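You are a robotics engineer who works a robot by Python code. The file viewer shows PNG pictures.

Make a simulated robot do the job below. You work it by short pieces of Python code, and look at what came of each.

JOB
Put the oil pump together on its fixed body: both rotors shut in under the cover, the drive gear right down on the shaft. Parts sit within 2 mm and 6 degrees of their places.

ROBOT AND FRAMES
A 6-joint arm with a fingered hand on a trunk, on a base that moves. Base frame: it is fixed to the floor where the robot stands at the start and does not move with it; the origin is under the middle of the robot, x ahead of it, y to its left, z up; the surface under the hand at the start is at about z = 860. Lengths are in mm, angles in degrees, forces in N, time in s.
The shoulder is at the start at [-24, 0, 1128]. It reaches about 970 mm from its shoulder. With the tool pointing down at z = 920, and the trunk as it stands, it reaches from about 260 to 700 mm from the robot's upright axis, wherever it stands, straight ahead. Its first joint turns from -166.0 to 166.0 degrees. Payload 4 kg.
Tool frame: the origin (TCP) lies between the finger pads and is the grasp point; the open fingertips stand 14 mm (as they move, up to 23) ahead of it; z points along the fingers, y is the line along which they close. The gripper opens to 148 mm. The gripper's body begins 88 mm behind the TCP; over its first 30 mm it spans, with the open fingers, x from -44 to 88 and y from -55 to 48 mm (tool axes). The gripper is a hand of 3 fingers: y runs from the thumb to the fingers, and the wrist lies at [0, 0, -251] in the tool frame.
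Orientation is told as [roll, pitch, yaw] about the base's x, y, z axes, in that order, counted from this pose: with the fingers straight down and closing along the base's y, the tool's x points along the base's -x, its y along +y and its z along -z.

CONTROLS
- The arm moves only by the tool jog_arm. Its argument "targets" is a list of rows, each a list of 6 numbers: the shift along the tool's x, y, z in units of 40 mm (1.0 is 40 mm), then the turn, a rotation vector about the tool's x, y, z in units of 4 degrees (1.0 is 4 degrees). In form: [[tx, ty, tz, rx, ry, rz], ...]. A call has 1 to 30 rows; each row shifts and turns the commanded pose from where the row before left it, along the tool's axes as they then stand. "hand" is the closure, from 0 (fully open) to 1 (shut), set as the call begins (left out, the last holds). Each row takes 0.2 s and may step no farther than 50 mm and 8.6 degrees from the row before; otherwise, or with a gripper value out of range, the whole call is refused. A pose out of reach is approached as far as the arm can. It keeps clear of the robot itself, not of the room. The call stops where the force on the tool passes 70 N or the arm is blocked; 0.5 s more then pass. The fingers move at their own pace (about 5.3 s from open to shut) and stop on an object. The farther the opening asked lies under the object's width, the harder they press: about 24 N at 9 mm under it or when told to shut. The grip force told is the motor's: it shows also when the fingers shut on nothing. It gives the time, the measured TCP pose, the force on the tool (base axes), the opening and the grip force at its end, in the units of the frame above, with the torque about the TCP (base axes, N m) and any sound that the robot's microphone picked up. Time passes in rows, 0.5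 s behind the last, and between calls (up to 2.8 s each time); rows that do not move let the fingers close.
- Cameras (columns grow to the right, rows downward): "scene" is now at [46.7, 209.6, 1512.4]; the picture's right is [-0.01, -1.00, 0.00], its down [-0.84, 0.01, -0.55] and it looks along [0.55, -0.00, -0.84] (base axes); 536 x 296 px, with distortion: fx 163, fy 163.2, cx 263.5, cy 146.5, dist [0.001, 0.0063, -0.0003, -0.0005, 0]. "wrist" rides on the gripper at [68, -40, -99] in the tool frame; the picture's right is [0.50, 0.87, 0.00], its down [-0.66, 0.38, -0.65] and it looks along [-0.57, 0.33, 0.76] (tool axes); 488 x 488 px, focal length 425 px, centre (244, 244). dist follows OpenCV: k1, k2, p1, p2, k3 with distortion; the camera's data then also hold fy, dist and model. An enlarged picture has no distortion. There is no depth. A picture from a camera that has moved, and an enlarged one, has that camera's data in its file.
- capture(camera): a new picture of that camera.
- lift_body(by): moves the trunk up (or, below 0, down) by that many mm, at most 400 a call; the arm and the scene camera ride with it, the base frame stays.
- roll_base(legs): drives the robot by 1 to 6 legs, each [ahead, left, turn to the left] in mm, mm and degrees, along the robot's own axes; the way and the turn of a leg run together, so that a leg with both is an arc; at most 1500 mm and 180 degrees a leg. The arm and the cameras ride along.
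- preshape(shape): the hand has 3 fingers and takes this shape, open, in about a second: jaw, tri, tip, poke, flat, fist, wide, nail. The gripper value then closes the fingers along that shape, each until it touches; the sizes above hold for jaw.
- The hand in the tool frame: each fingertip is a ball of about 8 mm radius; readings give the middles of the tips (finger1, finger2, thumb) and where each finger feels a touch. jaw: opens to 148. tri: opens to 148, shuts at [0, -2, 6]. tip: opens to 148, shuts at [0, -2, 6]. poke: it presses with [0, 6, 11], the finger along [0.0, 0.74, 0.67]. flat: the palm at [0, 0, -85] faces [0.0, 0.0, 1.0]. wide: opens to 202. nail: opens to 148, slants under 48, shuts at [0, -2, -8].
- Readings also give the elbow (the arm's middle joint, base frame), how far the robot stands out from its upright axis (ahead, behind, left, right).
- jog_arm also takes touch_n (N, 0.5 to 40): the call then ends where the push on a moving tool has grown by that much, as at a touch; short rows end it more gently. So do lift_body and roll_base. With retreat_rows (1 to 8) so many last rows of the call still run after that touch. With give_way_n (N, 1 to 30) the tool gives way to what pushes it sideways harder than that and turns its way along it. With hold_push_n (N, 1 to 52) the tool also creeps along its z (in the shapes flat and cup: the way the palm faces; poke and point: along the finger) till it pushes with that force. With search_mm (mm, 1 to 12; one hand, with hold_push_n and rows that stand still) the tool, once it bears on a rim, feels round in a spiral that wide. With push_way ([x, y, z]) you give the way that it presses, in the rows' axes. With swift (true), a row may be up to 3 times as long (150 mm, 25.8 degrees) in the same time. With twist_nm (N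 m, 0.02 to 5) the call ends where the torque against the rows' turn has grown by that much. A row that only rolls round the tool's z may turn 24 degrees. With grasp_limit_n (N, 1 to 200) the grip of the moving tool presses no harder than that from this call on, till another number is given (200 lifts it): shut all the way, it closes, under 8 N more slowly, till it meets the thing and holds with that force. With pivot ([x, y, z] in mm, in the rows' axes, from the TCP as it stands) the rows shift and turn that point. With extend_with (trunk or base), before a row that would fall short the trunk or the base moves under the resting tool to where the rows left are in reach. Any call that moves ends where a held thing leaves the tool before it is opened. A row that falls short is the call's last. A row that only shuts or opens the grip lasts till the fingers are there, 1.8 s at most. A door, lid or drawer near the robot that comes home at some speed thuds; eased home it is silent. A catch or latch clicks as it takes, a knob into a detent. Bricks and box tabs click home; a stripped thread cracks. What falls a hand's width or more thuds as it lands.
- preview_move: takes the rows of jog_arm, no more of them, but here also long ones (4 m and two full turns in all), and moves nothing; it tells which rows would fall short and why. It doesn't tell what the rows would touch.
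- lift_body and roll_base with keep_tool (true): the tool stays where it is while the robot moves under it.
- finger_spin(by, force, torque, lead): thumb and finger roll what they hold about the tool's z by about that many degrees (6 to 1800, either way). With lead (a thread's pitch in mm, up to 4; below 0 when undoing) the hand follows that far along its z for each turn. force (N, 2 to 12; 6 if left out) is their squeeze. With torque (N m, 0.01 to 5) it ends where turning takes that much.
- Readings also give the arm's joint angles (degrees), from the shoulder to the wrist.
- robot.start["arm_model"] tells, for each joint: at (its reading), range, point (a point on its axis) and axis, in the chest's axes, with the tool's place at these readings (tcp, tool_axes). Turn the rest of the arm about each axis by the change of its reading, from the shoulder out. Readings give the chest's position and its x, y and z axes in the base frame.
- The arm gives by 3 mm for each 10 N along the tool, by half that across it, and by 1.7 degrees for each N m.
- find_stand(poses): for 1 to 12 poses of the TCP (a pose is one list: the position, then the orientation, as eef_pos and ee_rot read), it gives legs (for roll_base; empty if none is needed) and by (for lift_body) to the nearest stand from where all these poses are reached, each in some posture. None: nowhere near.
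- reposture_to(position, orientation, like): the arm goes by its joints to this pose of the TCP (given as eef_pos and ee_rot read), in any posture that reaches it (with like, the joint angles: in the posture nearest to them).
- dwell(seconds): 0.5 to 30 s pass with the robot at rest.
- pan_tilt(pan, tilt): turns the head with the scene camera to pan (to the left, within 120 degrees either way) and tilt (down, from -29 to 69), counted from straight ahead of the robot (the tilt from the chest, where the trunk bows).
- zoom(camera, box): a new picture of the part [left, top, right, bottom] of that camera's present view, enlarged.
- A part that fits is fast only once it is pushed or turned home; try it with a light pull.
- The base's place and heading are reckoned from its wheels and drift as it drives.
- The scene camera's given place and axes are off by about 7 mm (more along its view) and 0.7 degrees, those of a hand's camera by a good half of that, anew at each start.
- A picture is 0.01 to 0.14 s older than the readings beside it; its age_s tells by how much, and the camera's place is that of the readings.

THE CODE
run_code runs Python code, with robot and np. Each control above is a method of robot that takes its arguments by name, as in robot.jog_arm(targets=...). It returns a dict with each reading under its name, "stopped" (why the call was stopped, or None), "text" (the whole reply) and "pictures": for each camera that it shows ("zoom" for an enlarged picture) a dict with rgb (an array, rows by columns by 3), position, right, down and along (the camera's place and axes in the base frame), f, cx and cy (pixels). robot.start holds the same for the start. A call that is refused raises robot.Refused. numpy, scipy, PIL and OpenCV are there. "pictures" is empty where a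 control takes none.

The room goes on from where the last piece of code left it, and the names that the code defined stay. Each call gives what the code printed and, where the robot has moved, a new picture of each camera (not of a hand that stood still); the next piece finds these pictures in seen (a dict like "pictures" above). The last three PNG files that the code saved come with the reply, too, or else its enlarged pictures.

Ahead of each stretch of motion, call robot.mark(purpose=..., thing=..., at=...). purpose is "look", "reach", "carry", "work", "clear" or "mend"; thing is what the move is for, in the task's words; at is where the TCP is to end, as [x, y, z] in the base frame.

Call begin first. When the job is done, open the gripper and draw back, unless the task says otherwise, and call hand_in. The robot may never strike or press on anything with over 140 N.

Request:
begin()

```text
The code runs in /workdir/runs/start0.
time: 0.0
eef_pos: [394.2, -119.3, 1146.4]
ee_rot: [-0.1, 0.0, 0.1]
contact_force: [-0.6, -0.8, 0.1]
torque: [0.01, -0.01, 0.04]
grip_width: 147.8
finger_force: 0.1
shape: jaw
fingertips: [[70.4, 41.2, 5.9], [-71.7, 40.8, 5.4], [0.2, -81.9, 5.3]]
joint angles: [17.4, 2.3, 0.0, 102.4, 2.4, 68.1, -108.2]
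elbow: [73.7, -16.6, 1490.2]
trunk travel left (down, up): [-277.0, 40.0]
robot x, y, heading: [1.1, 3.2, 0.0]
stands out: [476.0, 276.0, 335.0, 260.0]
chest position: [-54.4, -0.0, 1131.2]
chest axes: [[0.9915, 0.0, -0.1302], [0.0, 1.0, 0.0], [0.1302, 0.0, 0.9915]]
head pan, tilt: [-0.3, 56.9]
at 0 s; pictures: scene, wrist
```

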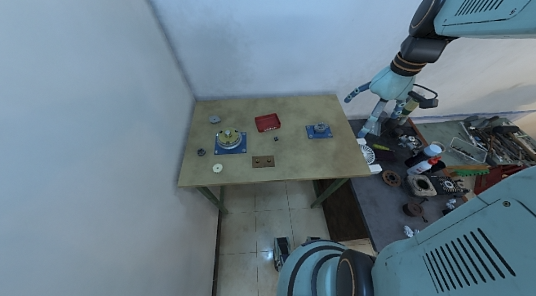

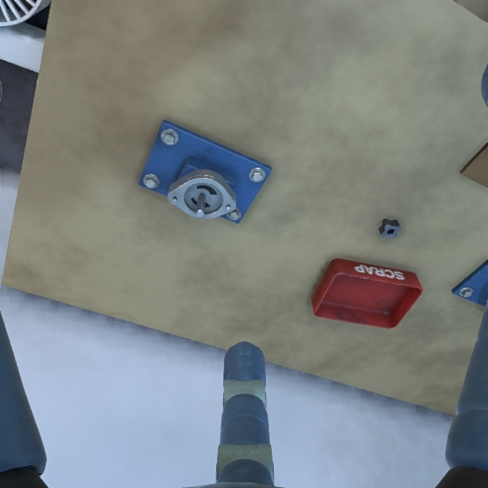

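```python
from PIL import Image
import cv2
print({k:v for k,v in robot.start.items() if k not in('pictures',)})
for c,p in robot.start['pictures'].items():
    print(c,{k:v for k,v in p.items() if k!='rgb'})
def sv(p,name):
    Image.fromarray(p['rgb']).save(name)
z1=robot.zoom(camera='scene',box=[185,100,275,185])['pictures']['zoom']; sv(z1,'z1.png')
print({k:v for k,v in z1.items() if k!='rgb'}, z1['rgb'].shape)
z2=robot.zoom(camera='scene',box=[255,100,345,185])['pictures']['zoom']; sv(z2,'z2.png')
z3=robot.zoom(camera='wrist',box=[130,110,280,260])['pictures']['zoom']; sv(z3,'z3.png')
```

```text
{'stopped': None, 'text': 'time: 0.0\neef_pos: [394.2, -119.3, 1146.4]\nee_rot: [-0.1, 0.0, 0.1]\ncontact_force: [-0.6, -0.8, 0.1]\ntorque: [0.01, -0.01, 0.04]\ngrip_width: 147.8\nfinger_force: 0.1\nshape: jaw\nfingertips: [[70.4, 41.2, 5.9], [-71.7, 40.8, 5.4], [0.2, -81.9, 5.3]]\njoint angles: [17.4, 2.3, 0.0, 102.4, 2.4, 68.1, -108.2]\nelbow: [73.7, -16.6, 1490.2]\ntrunk travel left (down, up): [-277.0, 40.0]\nrobot x, y, heading: [1.1, 3.2, 0.0]\nstands out: [476.0, 276.0, 335.0, 260.0]\nchest position: [-54.4, -0.0, 1131.2]\nchest axes: [[0.9915, 0.0, -0.1302], [0.0, 1.0, 0.0], [0.1302, 0.0, 0.9915]]\nhead pan, tilt: [-0.3, 56.9]', 'time': 0.0, 'eef_pos': [394.2, -119.3, 1146.4], 'ee_rot': [-0.1, 0.0, 0.1], 'contact_force': [-0.6, -0.8, 0.1], 'torque': [0.01, -0.01, 0.04], 'grip_width': 147.8, 'finger_force': 0.1, 'shape': 'jaw', 'fingertips': [[70.4, 41.2, 5.9], [-71.7, 40.8, 5.4], [0.2, -81.9, 5.3]], 'joint angles': [17.4, 2.3, 0.0, 102.4, 2.4, 68.1, -108.2], 'elbow': [73.7, -16.6, 1490.2], 'trunk travel left (down, up)': [-277.0, 40.0], 'robot x, y, heading': [1.1, 3.2, 0.0], 'stands out': [476.0, 276.0, 335.0, 260.0], 'chest position': [-54.4, -0.0, 1131.2], 'chest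 axes': [[0.9915, 0.0, -0.1302], [0.0, 1.0, 0.0], [0.1302, 0.0, 0.9915]], 'head pan, tilt': [-0.3, 56.9], 'arm_model': {'at': [17.42, 2.28, 0.0, 102.43, 2.41, 68.14, -108.18], 'range': [[-164.0, 164.0], [-84.0, 118.0], [0.0, 0.0], [2.0, 147.0], [-164.0, 164.0], [-115.0, 115.0], [-172.0, 172.0]], 'point': [[30.0, 0.0, -167.5], [30.0, 0.0, 0.0], [34.3, -1.3, 112.2], [80.5, -15.8, 372.6], [191.8, -50.7, 381.3], [408.6, -118.8, 321.6], [417.8, -118.8, 252.2]], 'axis': [[0.0, 0.0, -1.0], [0.2993, 0.9542, 0.0], [0.0, 0.0, 0.0], [0.2993, 0.9542, 0.0], [0.9229, -0.2895, -0.254], [0.3092, 0.9501, 0.0407], [0.1305, 0.0, -0.9914]], 'slides': [False, False, False, False, False, False, False], 'tcp': [441.4, -118.8, 73.0], 'tool_axes': [[-0.9914, -0.0001, -0.1305], [-0.0001, 1.0, 0.0], [0.1305, 0.0, -0.9914]]}}
scene {'position': array([  46.7,  209.6, 1512.4]), 'right': array([-0.0059, -1.    ,  0.    ]), 'down': array([-0.838 ,  0.005 , -0.5457]), 'along': array([ 0.5457, -0.0032, -0.838 ]), 'f': 163.0, 'cx': 263.5, 'cy': 146.5, 'fy': 163.2, 'dist': array([ 0.001 ,  0.0063, -0.0003, -0.0005,  0.    ]), 'model': 'radial', 'age_s': 0.026}
wrist {'position': array([ 325.8, -157.9, 1246.1]), 'right': array([-0.5009,  0.8655, -0.0011]), 'down': array([0.6548, 0.3798, 0.6535]), 'along': array([ 0.566 ,  0.3265, -0.757 ]), 'f': 424.9, 'cx': 244.0, 'cy': 244.0, 'age_s': 0.023}
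{'position': array([  46.7,  209.6, 1512.4]), 'right': array([-0.0059, -1.    ,  0.    ]), 'down': array([-0.838 ,  0.005 , -0.5457]), 'along': array([ 0.5457, -0.0032, -0.838 ]), 'f': 563.4, 'cx': 383.6, 'cy': 160.5, 'age_s': 0.026} (294, 536, 3)
at 0 s; pictures: z1.png, z2.png, z3.png
```

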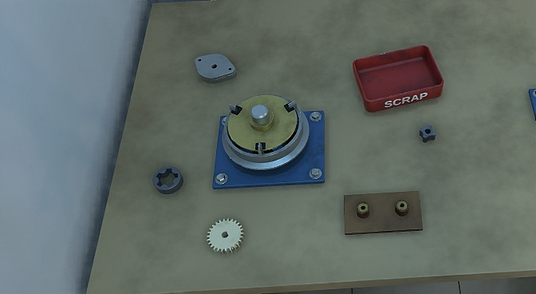

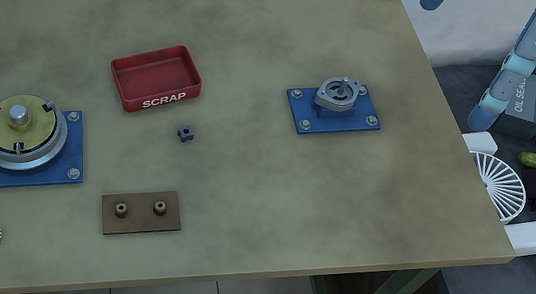

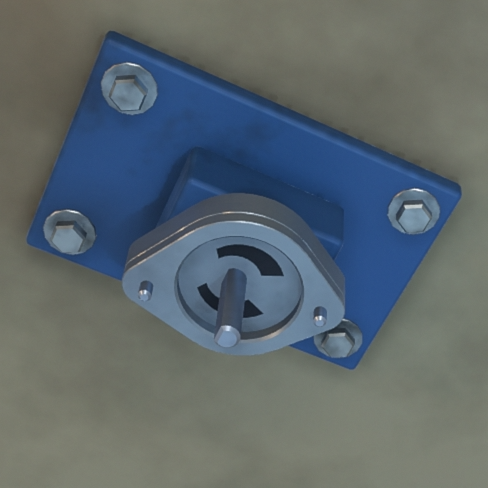

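```python
def zm(cam,cx,cy,w,h=None,name=None,scale=1):
    h=h or w
    p=robot.zoom(camera=cam,box=[cx-w/2,cy-h/2,cx+w/2,cy+h/2])['pictures']['zoom']
    if name:
        im=Image.fromarray(p['rgb'])
        if scale!=1: im=im.resize((int(im.width*scale),int(im.height*scale)),Image.LANCZOS)
        im.save(name)
    return p
S={}
for n,(u,v) in dict(outer=(201,152.5),gear=(217.5,168),cover=(215,119),inner=(276,139),body=(320,129),bush=(263,161)).items():
    S[n]=zm('scene',u,v,36,20)
    print(n,S[n]['f'],S[n]['cx'],S[n]['cy'],S[n]['rgb'].shape)
rows=[np.hstack([S[a]['rgb'],S[b]['rgb']]) for a,b in(('outer','gear'),('cover','inner'),('body','bush'))]
Image.fromarray(np.vstack(rows)).save('a.png')
W0={}
W0['body']=zm('wrist',201,195,80,name='b.png',scale=2)
W0['inner']=zm('wrist',390,229,60,name='c.png',scale=2)
```

```text
outer 2396.4 1185.6 58.6 (294, 536, 3)
gear 2396.4 943.6 -169.0 (294, 536, 3)
cover 2396.4 980.2 549.8 (294, 536, 3)
inner 2396.4 84.0 256.3 (294, 536, 3)
body 2396.4 -562.3 403.7 (294, 536, 3)
bush 2396.4 275.1 -66.0 (294, 536, 3)
at 0 s; pictures: a.png, b.png, c.png
```

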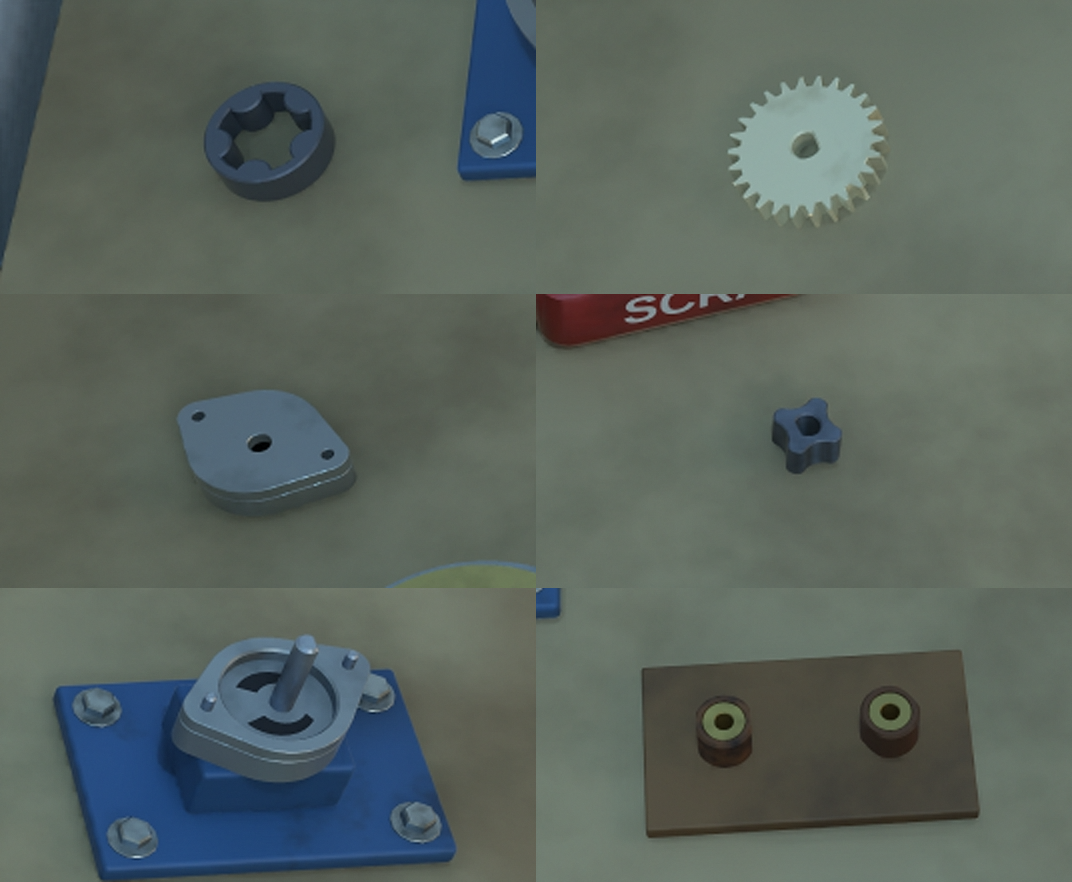

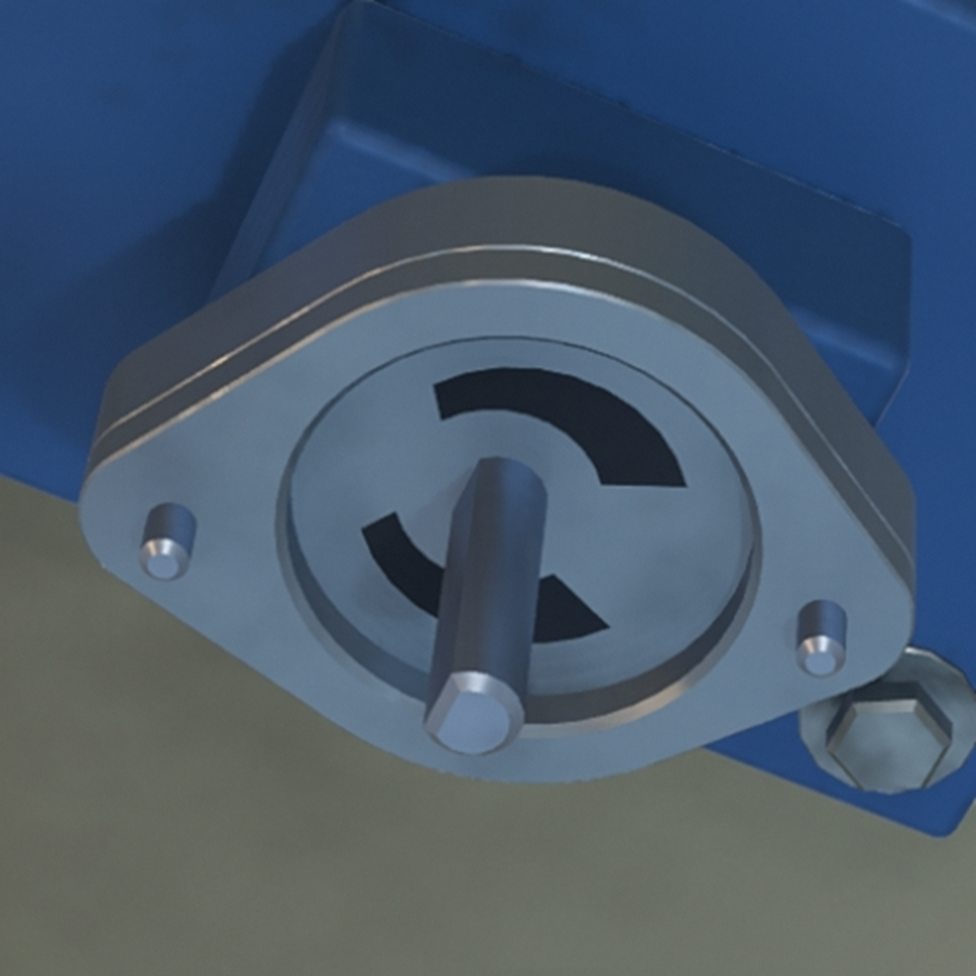

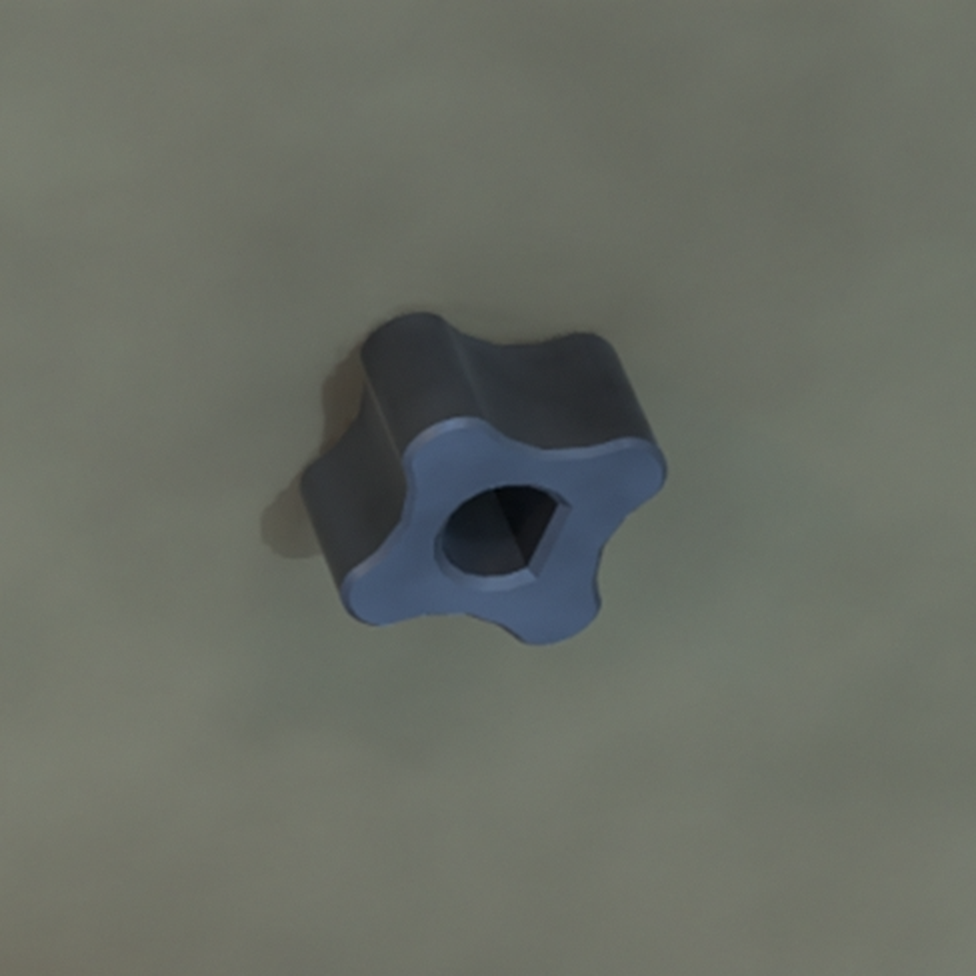

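```python
from scipy.spatial.transform import Rotation as Rot
from scipy.optimize import least_squares
def ray(p,u,v):
    d=p['along']+p['right']*(u-p['cx'])/p['f']+p['down']*(v-p['cy'])/p.get('fy',p['f'])
    return np.array(p['position'],float),d/np.linalg.norm(d)
def onz(p,u,v,z):
    o,d=ray(p,u,v); return o+d*(z-o[2])/d[2]
def proj(p,X):
    X=np.asarray(X,float)-p['position']
    w=X@p['along']
    return np.stack([p['cx']+p['f']*(X@p['right'])/w,p['cy']+p.get('fy',p['f'])*(X@p['down'])/w],-1)
def tri(rs):
    A=np.zeros((3,3));b=np.zeros(3)
    for o,d in rs:
        M=np.eye(3)-np.outer(d,d);A+=M;b+=M@o
    X=np.linalg.solve(A,b)
    return X,[np.linalg.norm(np.cross(X-o,d)) for o,d in rs]
def rect(p,c,z,half=40,s=10):
    # top view: image up=+x, image left=+y
    n=int(2*half*s)
    j,i=np.meshgrid(np.arange(n),np.arange(n))
    X=np.stack([c[0]+half-i/s,c[1]+half-j/s,np.full(i.shape,z,float)],-1)
    uv=proj(p,X).astype(np.float32)
    return cv2.remap(p['rgb'],uv[...,0],uv[...,1],cv2.INTER_CUBIC)
np.set_printoptions(precision=2,suppress=True,linewidth=150)
print('shaft top',tri([ray(S['body'],306,642-588),ray(W0['body'],473/2,720/2)]))
print('dowel L(scene)',tri([ray(S['body'],210,698-588),ray(W0['body'],821/2,662/2)]))
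print('dowel R(scene)',tri([ray(S['body'],353,657-588),ray(W0['body'],163/2,566/2)]))
print('inner',tri([ray(S['inner'],808-536,425-294),ray(W0['inner'],503/2,536/2)]))
for n,(u,v,z) in dict(outer=(264,132,872),gear=(805-536,145,868),cover=(259,442-294,872),inner=(808-536,425-294,872)).items():
    print(n,onz(S[n],u,v,z))
print(W0['body']['f'],W0['inner']['f'])
```

```text
shaft top (array([557.6, -73.3, 925.9]), [np.float64(3.095375574411991), np.float64(3.095375574411883)])
dowel L(scene) (array([551.37, -46.49, 906.48]), [np.float64(2.6035740613586733), np.float64(2.6035740613587945)])
dowel R(scene) (array([568.73, -96.81, 906.94]), [np.float64(2.2534687275299903), np.float64(2.2534687275300262)])
inner (array([511.59, 143.87, 868.12]), [np.float64(3.2732123507125985), np.float64(3.273212350712723)])
outer [438.04 495.46 872.  ]
gear [356.72 407.25 868.  ]
cover [636.9  464.31 872.  ]
inner [512.72 144.8  872.  ]
2591.8 3455.7
at 0 s; pictures: none, as the robot has not moved
```

```python
sc=robot.start['pictures']['scene']
for n,(u,v,z) in dict(wallfloor1=(218,220,0),wallfloor2=(213,295,0),tFL=(177,186,858),tFR=(373,174,858),tBL=(196,101,858),tBR=(336,94,858),legL=(224,212,0),legR=(312,207,0),baseL=(275,238,250),baseL0=(275,238,100)).items():
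    print(n,onz(sc,u,v,z))
def grid(im,half,s,step=5):
    im=im.copy()
    for k in np.arange(-half,half+1,step):
        q=int((half+k)*s)
        col=(255,255,0) if k==0 else (255,0,0)
        ov=im.copy();cv2.line(ov,(q,0),(q,im.shape[0]),col,1);cv2.line(ov,(0,q),(im.shape[1],q),col,1)
        im=cv2.addWeighted(ov,.3,im,.7,0)
    return im
ims=[]
for n,c,z in (('outer',(440,497),868),('gear',(357,408),866),('cover',(640,466),868),('inner',(515,145),868)):
    ims.append(grid(rect(S[n],c,z,35,7),35,7))
Image.fromarray(np.vstack([np.hstack(ims[:2]),np.hstack(ims[2:])])).save('a.png')
a=grid(rect(W0['body'],(560,-70),900,40,8),40,8); b=grid(rect(S['body'],(560,-70),900,40,8),40,8)
Image.fromarray(np.hstack([a,b])).save('b.png')
zm('scene',280,235,200,120,name='c.png',scale=2)
```

```text
wallfloor1 [283.85 597.82   0.  ]
wallfloor2 [-196.94  562.23    0.  ]
tFL [280.11 566.24 858.  ]
tFR [ 328.55 -264.78  858.  ]
tBL [792.62 600.33 858.  ]
tBR [ 849.47 -234.53  858.  ]
legL [348.32 554.63   0.  ]
legR [ 385.86 -224.93    0.  ]
baseL [129.96 131.3  250.  ]
baseL0 [139.85 122.   100.  ]
at 0 s; pictures: a.png, b.png, c.png
```

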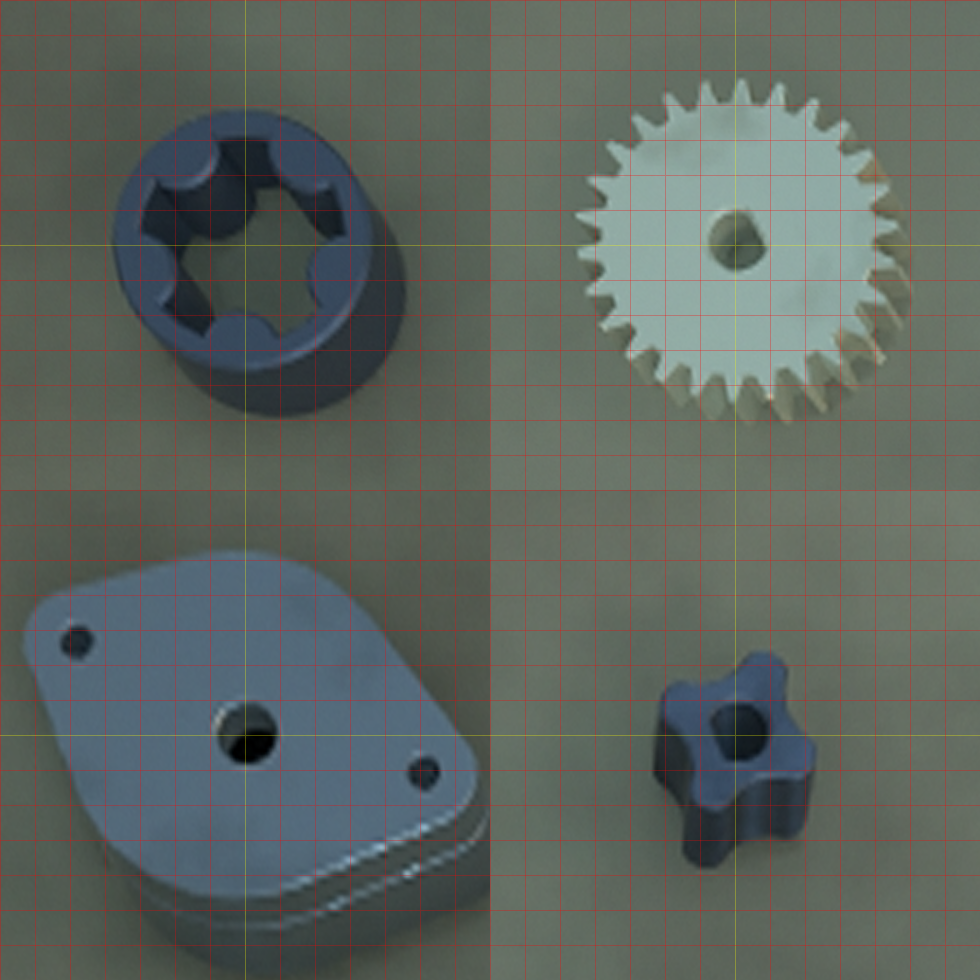

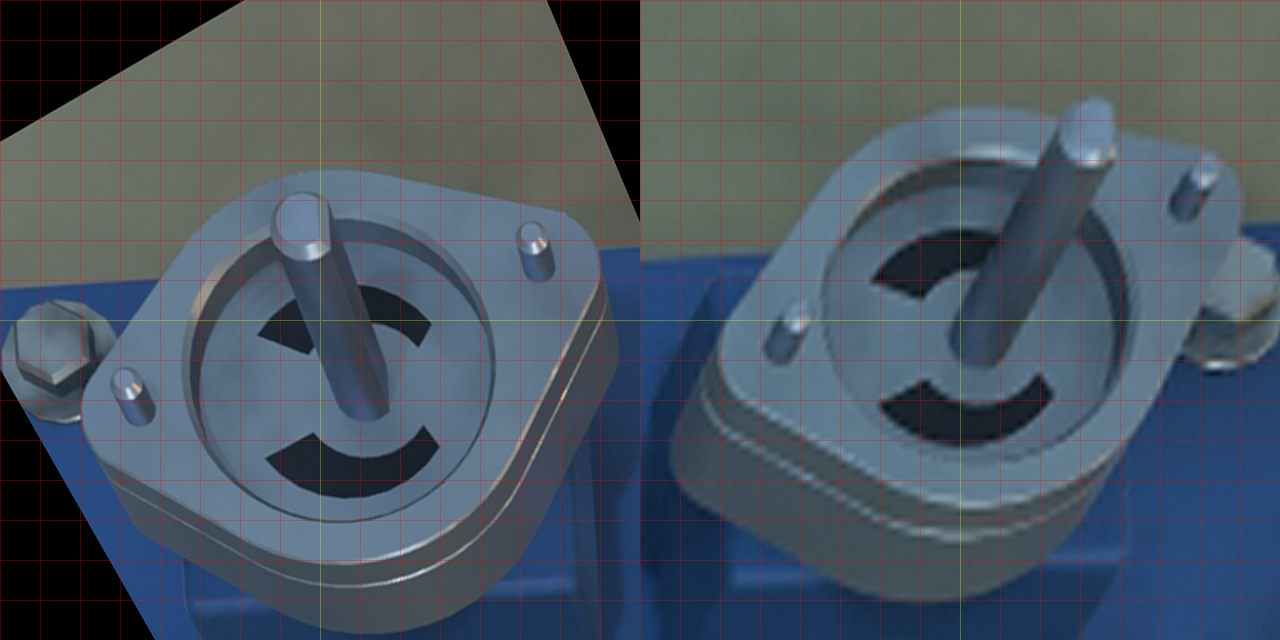

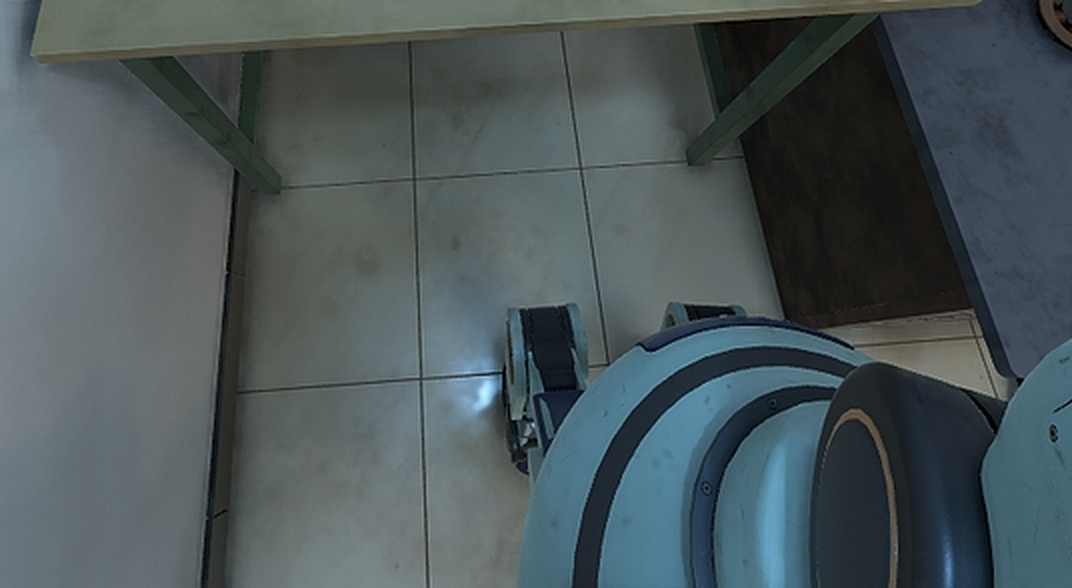

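```python
poses=[[512,144,875,0,0,-60],[556,-73,905,0,0,0],[556,-73,980,0,0,0],[440,495,872,0,0,0],[357,408,872,0,0,0],[640,466,872,0,0,0],[640,466,980,0,0,0]]
r=robot.find_stand(poses=poses);print(r['text'])
r=robot.find_stand(poses=poses[:5]);print(r['text'])
R0=np.diag([-1.,1,-1])
def Rof(rpy): return Rot.from_euler('xyz',rpy,degrees=True).as_matrix()@R0
def row(p0,Ra,p1,Rb):
    return list(Ra.T@(np.array(p1)-np.array(p0))/40)+list(Rot.from_matrix(Ra.T@Rb).as_rotvec(degrees=True)/4)
st=robot.start
for q in poses:
    r=robot.preview_move(targets=[row(st['eef_pos'],Rof(st['ee_rot']),q[:3],Rof(q[3:]))]);print(q,r['text'])
zm('scene',390,95,120,100,name='c.png',scale=2)
a=grid(rect(W0['inner'],(511,145),868,18,25),18,25,2)
Image.fromarray(a).save('a.png')
b=grid(rect(W0['body'],(556,-73),924,18,25),18,25,2)
Image.fromarray(b).save('b.png')
```

```text
legs: [[150.0, 225.0, 0.0]]
by: 0.0
legs: [[75.0, 75.0, 0.0]]
by: 0.0
[512, 144, 875, 0, 0, -60] every row is in reach
fingertips at the last pose, as now bent (base frame): [[512.0, 227.0, 870.0], [583.0, 104.0, 869.0], [441.0, 104.0, 869.0]]
[556, -73, 905, 0, 0, 0] every row is in reach
fingertips at the last pose, as now bent (base frame): [[485.0, -31.0, 899.0], [627.0, -31.0, 899.0], [555.0, -154.0, 899.0]]
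[556, -73, 980, 0, 0, 0] every row is in reach
fingertips at the last pose, as now bent (base frame): [[485.0, -31.0, 974.0], [627.0, -32.0, 974.0], [555.0, -154.0, 974.0]]
[440, 495, 872, 0, 0, 0] every row is in reach
fingertips at the last pose, as now bent (base frame): [[370.0, 537.0, 867.0], [512.0, 537.0, 867.0], [440.0, 414.0, 867.0]]
[357, 408, 872, 0, 0, 0] every row is in reach
fingertips at the last pose, as now bent (base frame): [[286.0, 450.0, 867.0], [428.0, 450.0, 867.0], [357.0, 327.0, 867.0]]
[640, 466, 872, 0, 0, 0] would fall short: row 1 (row 1: the arm is stretched; short by 116.0 mm and 0.0 degrees; no clear posture reaches the last pose from here; it does with the base 200.0 mm ahead and 0.0 to the left; with extend_with the robot looks for a place from which the rows are in reach)
fingertips at the last pose, as now bent (base frame): [[569.0, 508.0, 867.0], [711.0, 507.0, 867.0], [640.0, 385.0, 867.0]]
[640, 466, 980, 0, 0, 0] would fall short: row 1 (row 1: the arm is stretched; short by 125.0 mm and 0.0 degrees; no clear posture reaches the last pose from here; it does with the base 200.0 mm ahead and 0.0 to the left; with extend_with the robot looks for a place from which the rows are in reach)
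fingertips at the last pose, as now bent (base frame): [[569.0, 508.0, 975.0], [711.0, 507.0, 975.0], [640.0, 384.0, 975.0]]
at 0 s; pictures: scene, wrist, c.png, a.png, b.png
```

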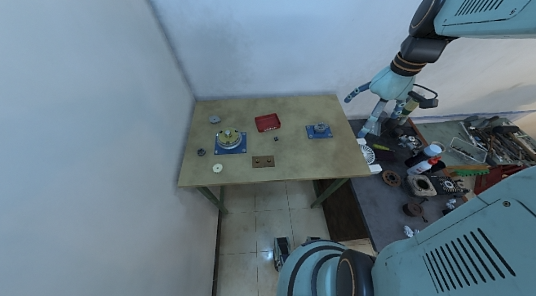

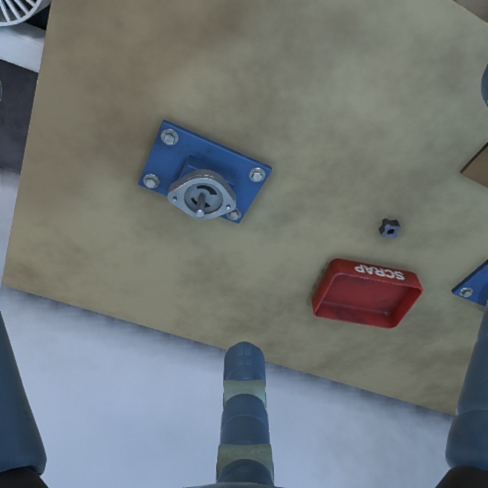

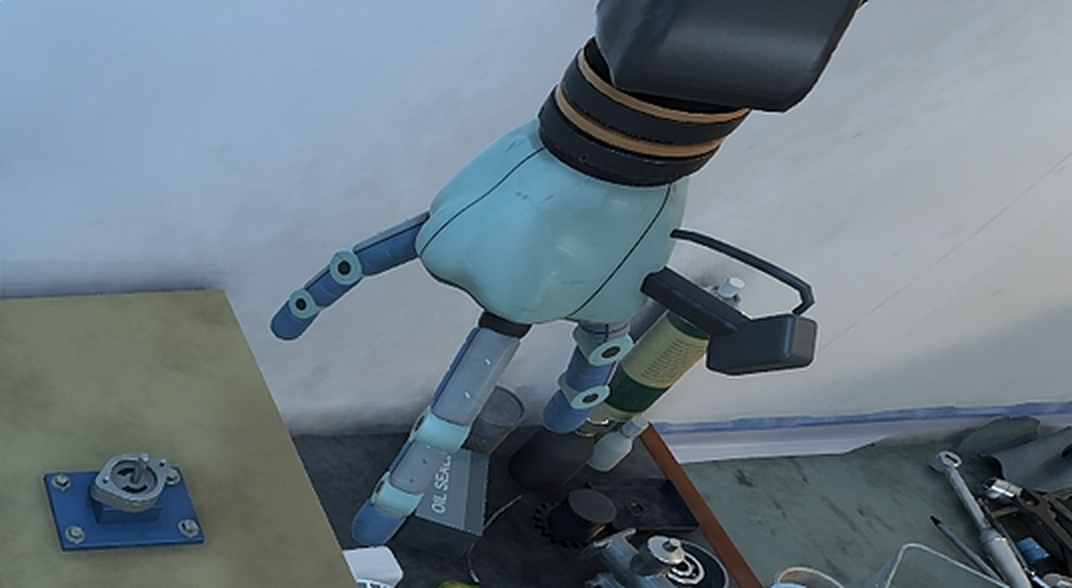

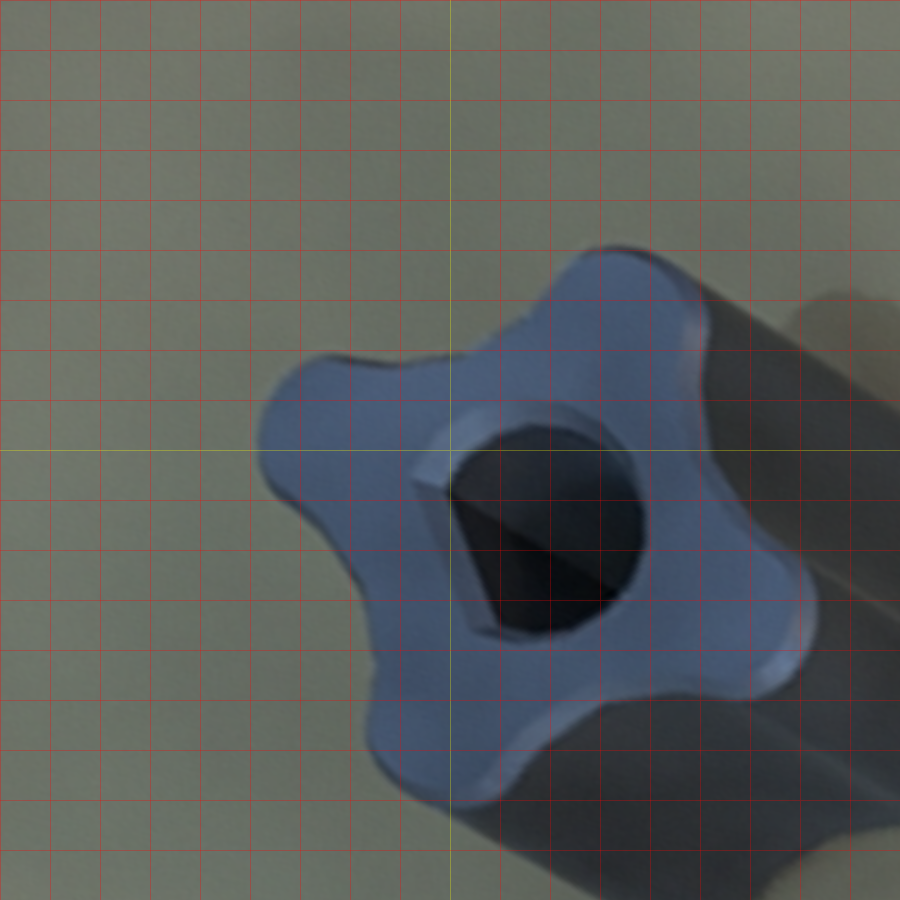

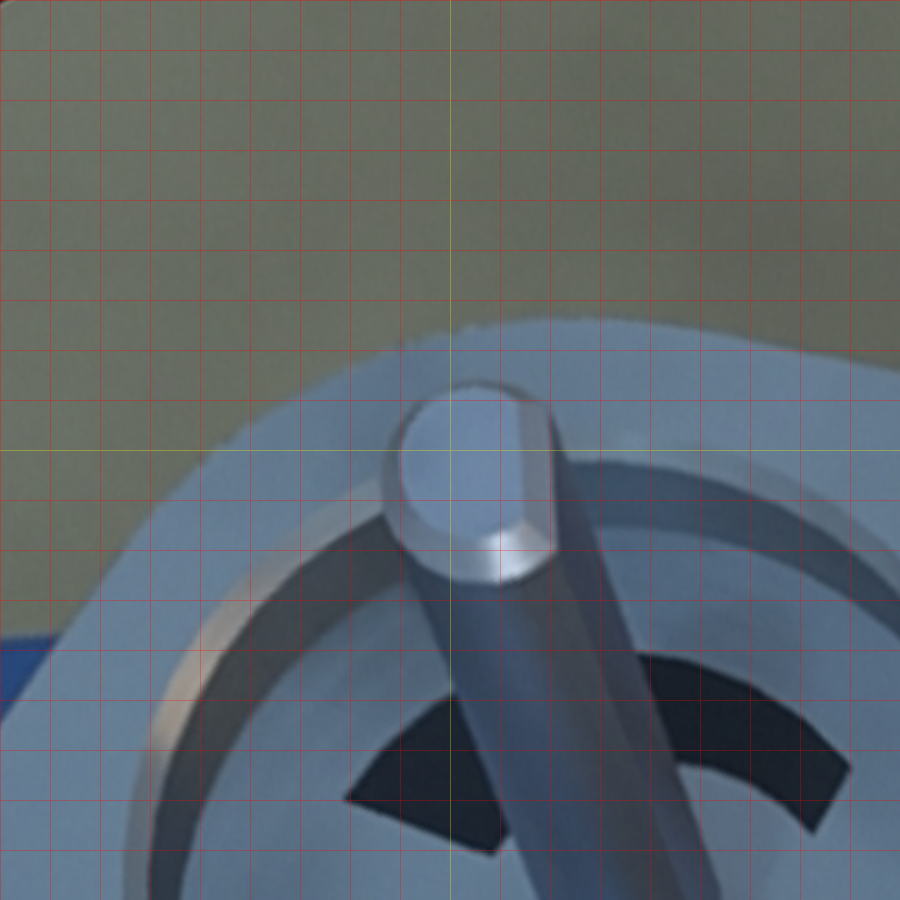

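```python
sh=np.array([110,150,0])
seq=[[512,144,875,25],[535,40,980,-70],[556,-73,905,-172],[556,-73,980,-172],[440,495,980,-150],[440,495,872,-150],[640,466,990,-150],[640,466,872,-150],[357,408,990,-120],[357,408,870,-120]]
p=np.array(st['eef_pos']);Ra=Rof(st['ee_rot']);rows=[]
for q in seq:
    p1=np.array(q[:3])-sh;Rb=Rof([0,0,q[3]]);rows.append(row(p,Ra,p1,Rb));p,Ra=p1,Rb
print(robot.preview_move(targets=rows)['text'])
W0['full']=robot.start['pictures']['wrist']
W0['plate']=zm('wrist',205,172,145,name='a.png',scale=2)
for n,(u,v) in dict(b1=(170,137),b2=(257,175),b3=(151,181),b4=(234,214)).items():
    W0[n]=zm('wrist',u,v,60)
W0['tip']=zm('wrist',244,370,80,name='b.png')
```

```text
every row is in reach
fingertips at the last pose, as now bent (base frame): [[318.0, 300.0, 865.0], [247.0, 177.0, 864.0], [176.0, 300.0, 865.0]]
at 0 s; pictures: scene, wrist, a.png, b.png
```

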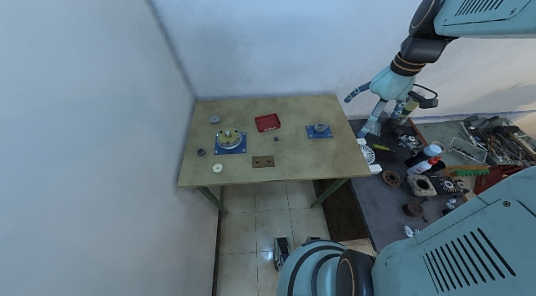

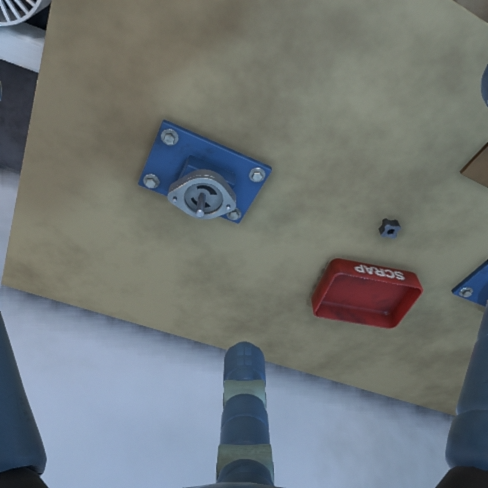

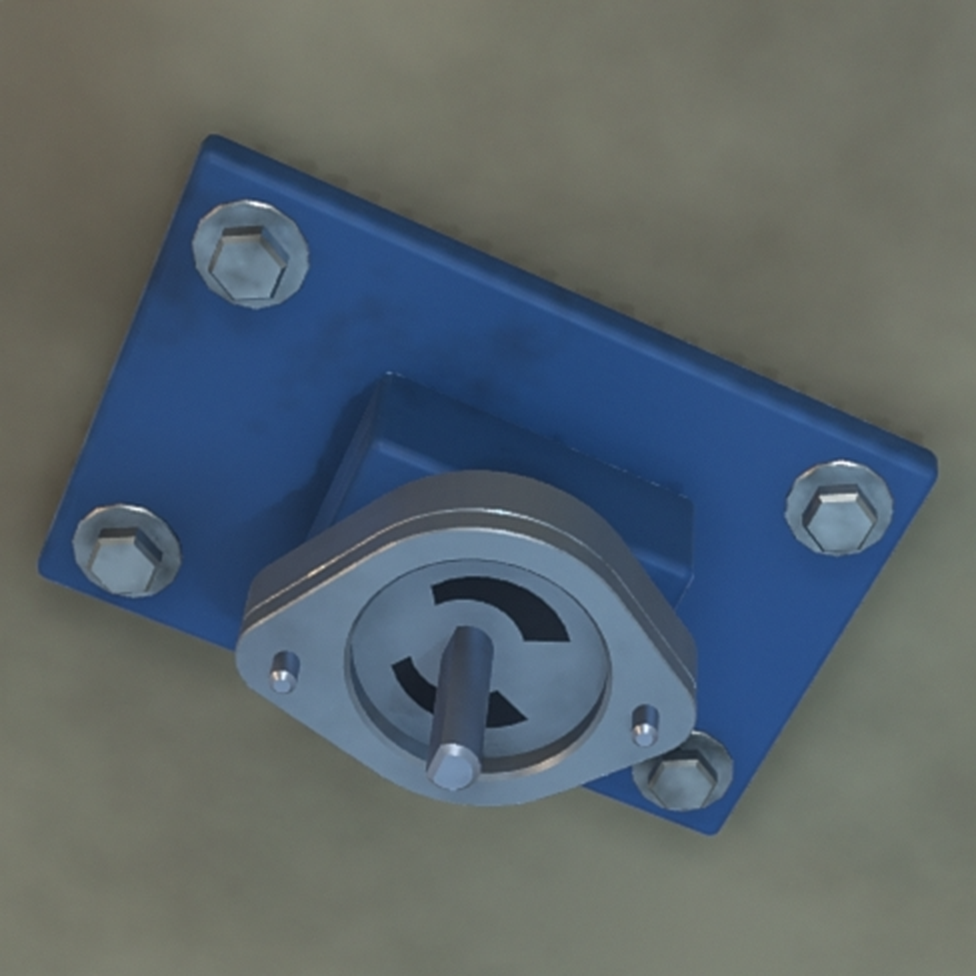

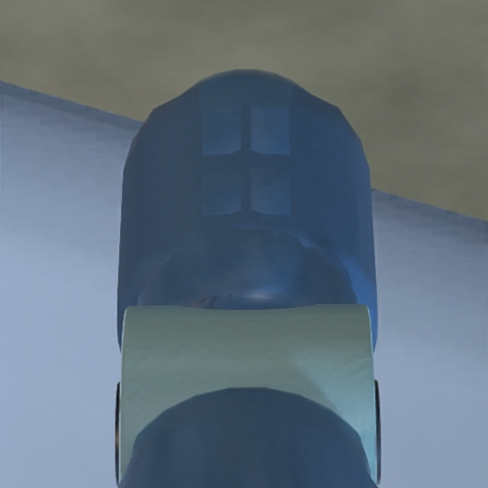

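```python
robot.mark(purpose='reach',thing='inner rotor',at=[504,31,1146])
last=robot.roll_base(legs=[[110,150,0]])
print(last['text'])
```

```text
time: 2.3
eef_pos: [501.7, 32.8, 1148.1]
ee_rot: [-0.1, 0.0, 0.1]
contact_force: [0.7, -0.3, 0.0]
torque: [0.02, 0.01, 0.0]
grip_width: 147.8
finger_force: 0.1
shape: jaw
fingertips: [[70.4, 41.2, 5.9], [-71.7, 40.8, 5.4], [0.2, -81.9, 5.3]]
joint angles: [17.4, 2.3, 0.0, 102.4, 2.4, 68.1, -108.2]
elbow: [185.0, 132.7, 1491.1]
trunk travel left (down, up): [-277.0, 40.0]
robot x, y, heading: [109.8, 151.9, 0.1]
stands out: [477.0, 276.0, 335.0, 260.0]
chest position: [54.9, 151.1, 1130.8]
chest axes: [[0.9915, 0.0, -0.1304], [0.0, 1.0, -0.0002], [0.1304, 0.0002, 0.9915]]
head pan, tilt: [-0.3, 56.9]
at 2 s; pictures: scene, wrist
```

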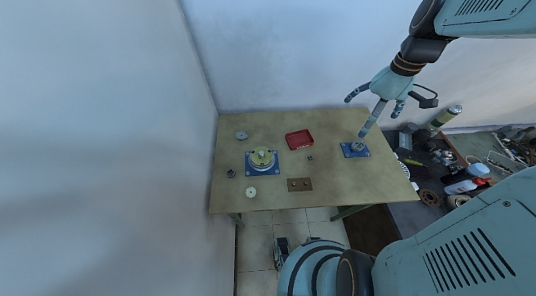

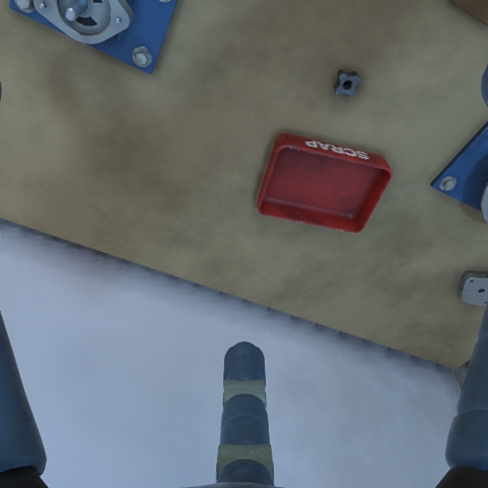

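```python
for c in seen: print(c,{k:v for k,v in seen[c].items() if k!='rgb'})
W1={'full':seen['wrist']}; S1={'full':seen['scene']}
W1['inner']=zm('wrist',347,83,80)
W1['body']=zm('wrist',82,52,104,name='b.png',scale=2)
W1['b4']=zm('wrist',142,57,60)
W1['cover']=zm('wrist',448,288,80)
for n,(u,v) in dict(outer=(231,173.5),gear=(251,192),cover=(241.5,135.5),inner=(310,157.5),body=(356,148)).items():
    S1[n]=zm('scene',u,v,36,20)
print(onz(W1['full'],347,85,868))
ims=[]
for n,c,z in (('outer',(440,497),868),('gear',(357,408),866),('cover',(640,466),868),('inner',(515,145),868)):
    ims.append(grid(rect(S1[n],c,z,35,7),35,7))
Image.fromarray(np.vstack([np.hstack(ims[:2]),np.hstack(ims[2:])])).save('a.png')
Image.fromarray(grid(rect(W1['inner'],(508,142),868,18,25),18,25,2)).save('c.png')
```

```text
scene {'position': array([ 154.9,  360.5, 1512.4]), 'right': array([-0.01, -1.  ,  0.  ]), 'down': array([-0.84,  0.  , -0.55]), 'along': array([ 0.55, -0.  , -0.84]), 'f': 163.0, 'cx': 263.5, 'cy': 146.5, 'fy': 163.2, 'dist': array([ 0.  ,  0.01, -0.  , -0.  ,  0.  ]), 'model': 'radial', 'age_s': 0.034}
wrist {'position': array([ 432.9,   -9. , 1244.7]), 'right': array([-0.5 ,  0.87, -0.  ]), 'down': array([0.65, 0.38, 0.65]), 'along': array([ 0.57,  0.33, -0.76]), 'f': 424.9, 'cx': 244.0, 'cy': 244.0, 'age_s': 0.03}
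[508.37 139.75 868.  ]
at 2 s; pictures: b.png, a.png, c.png
```

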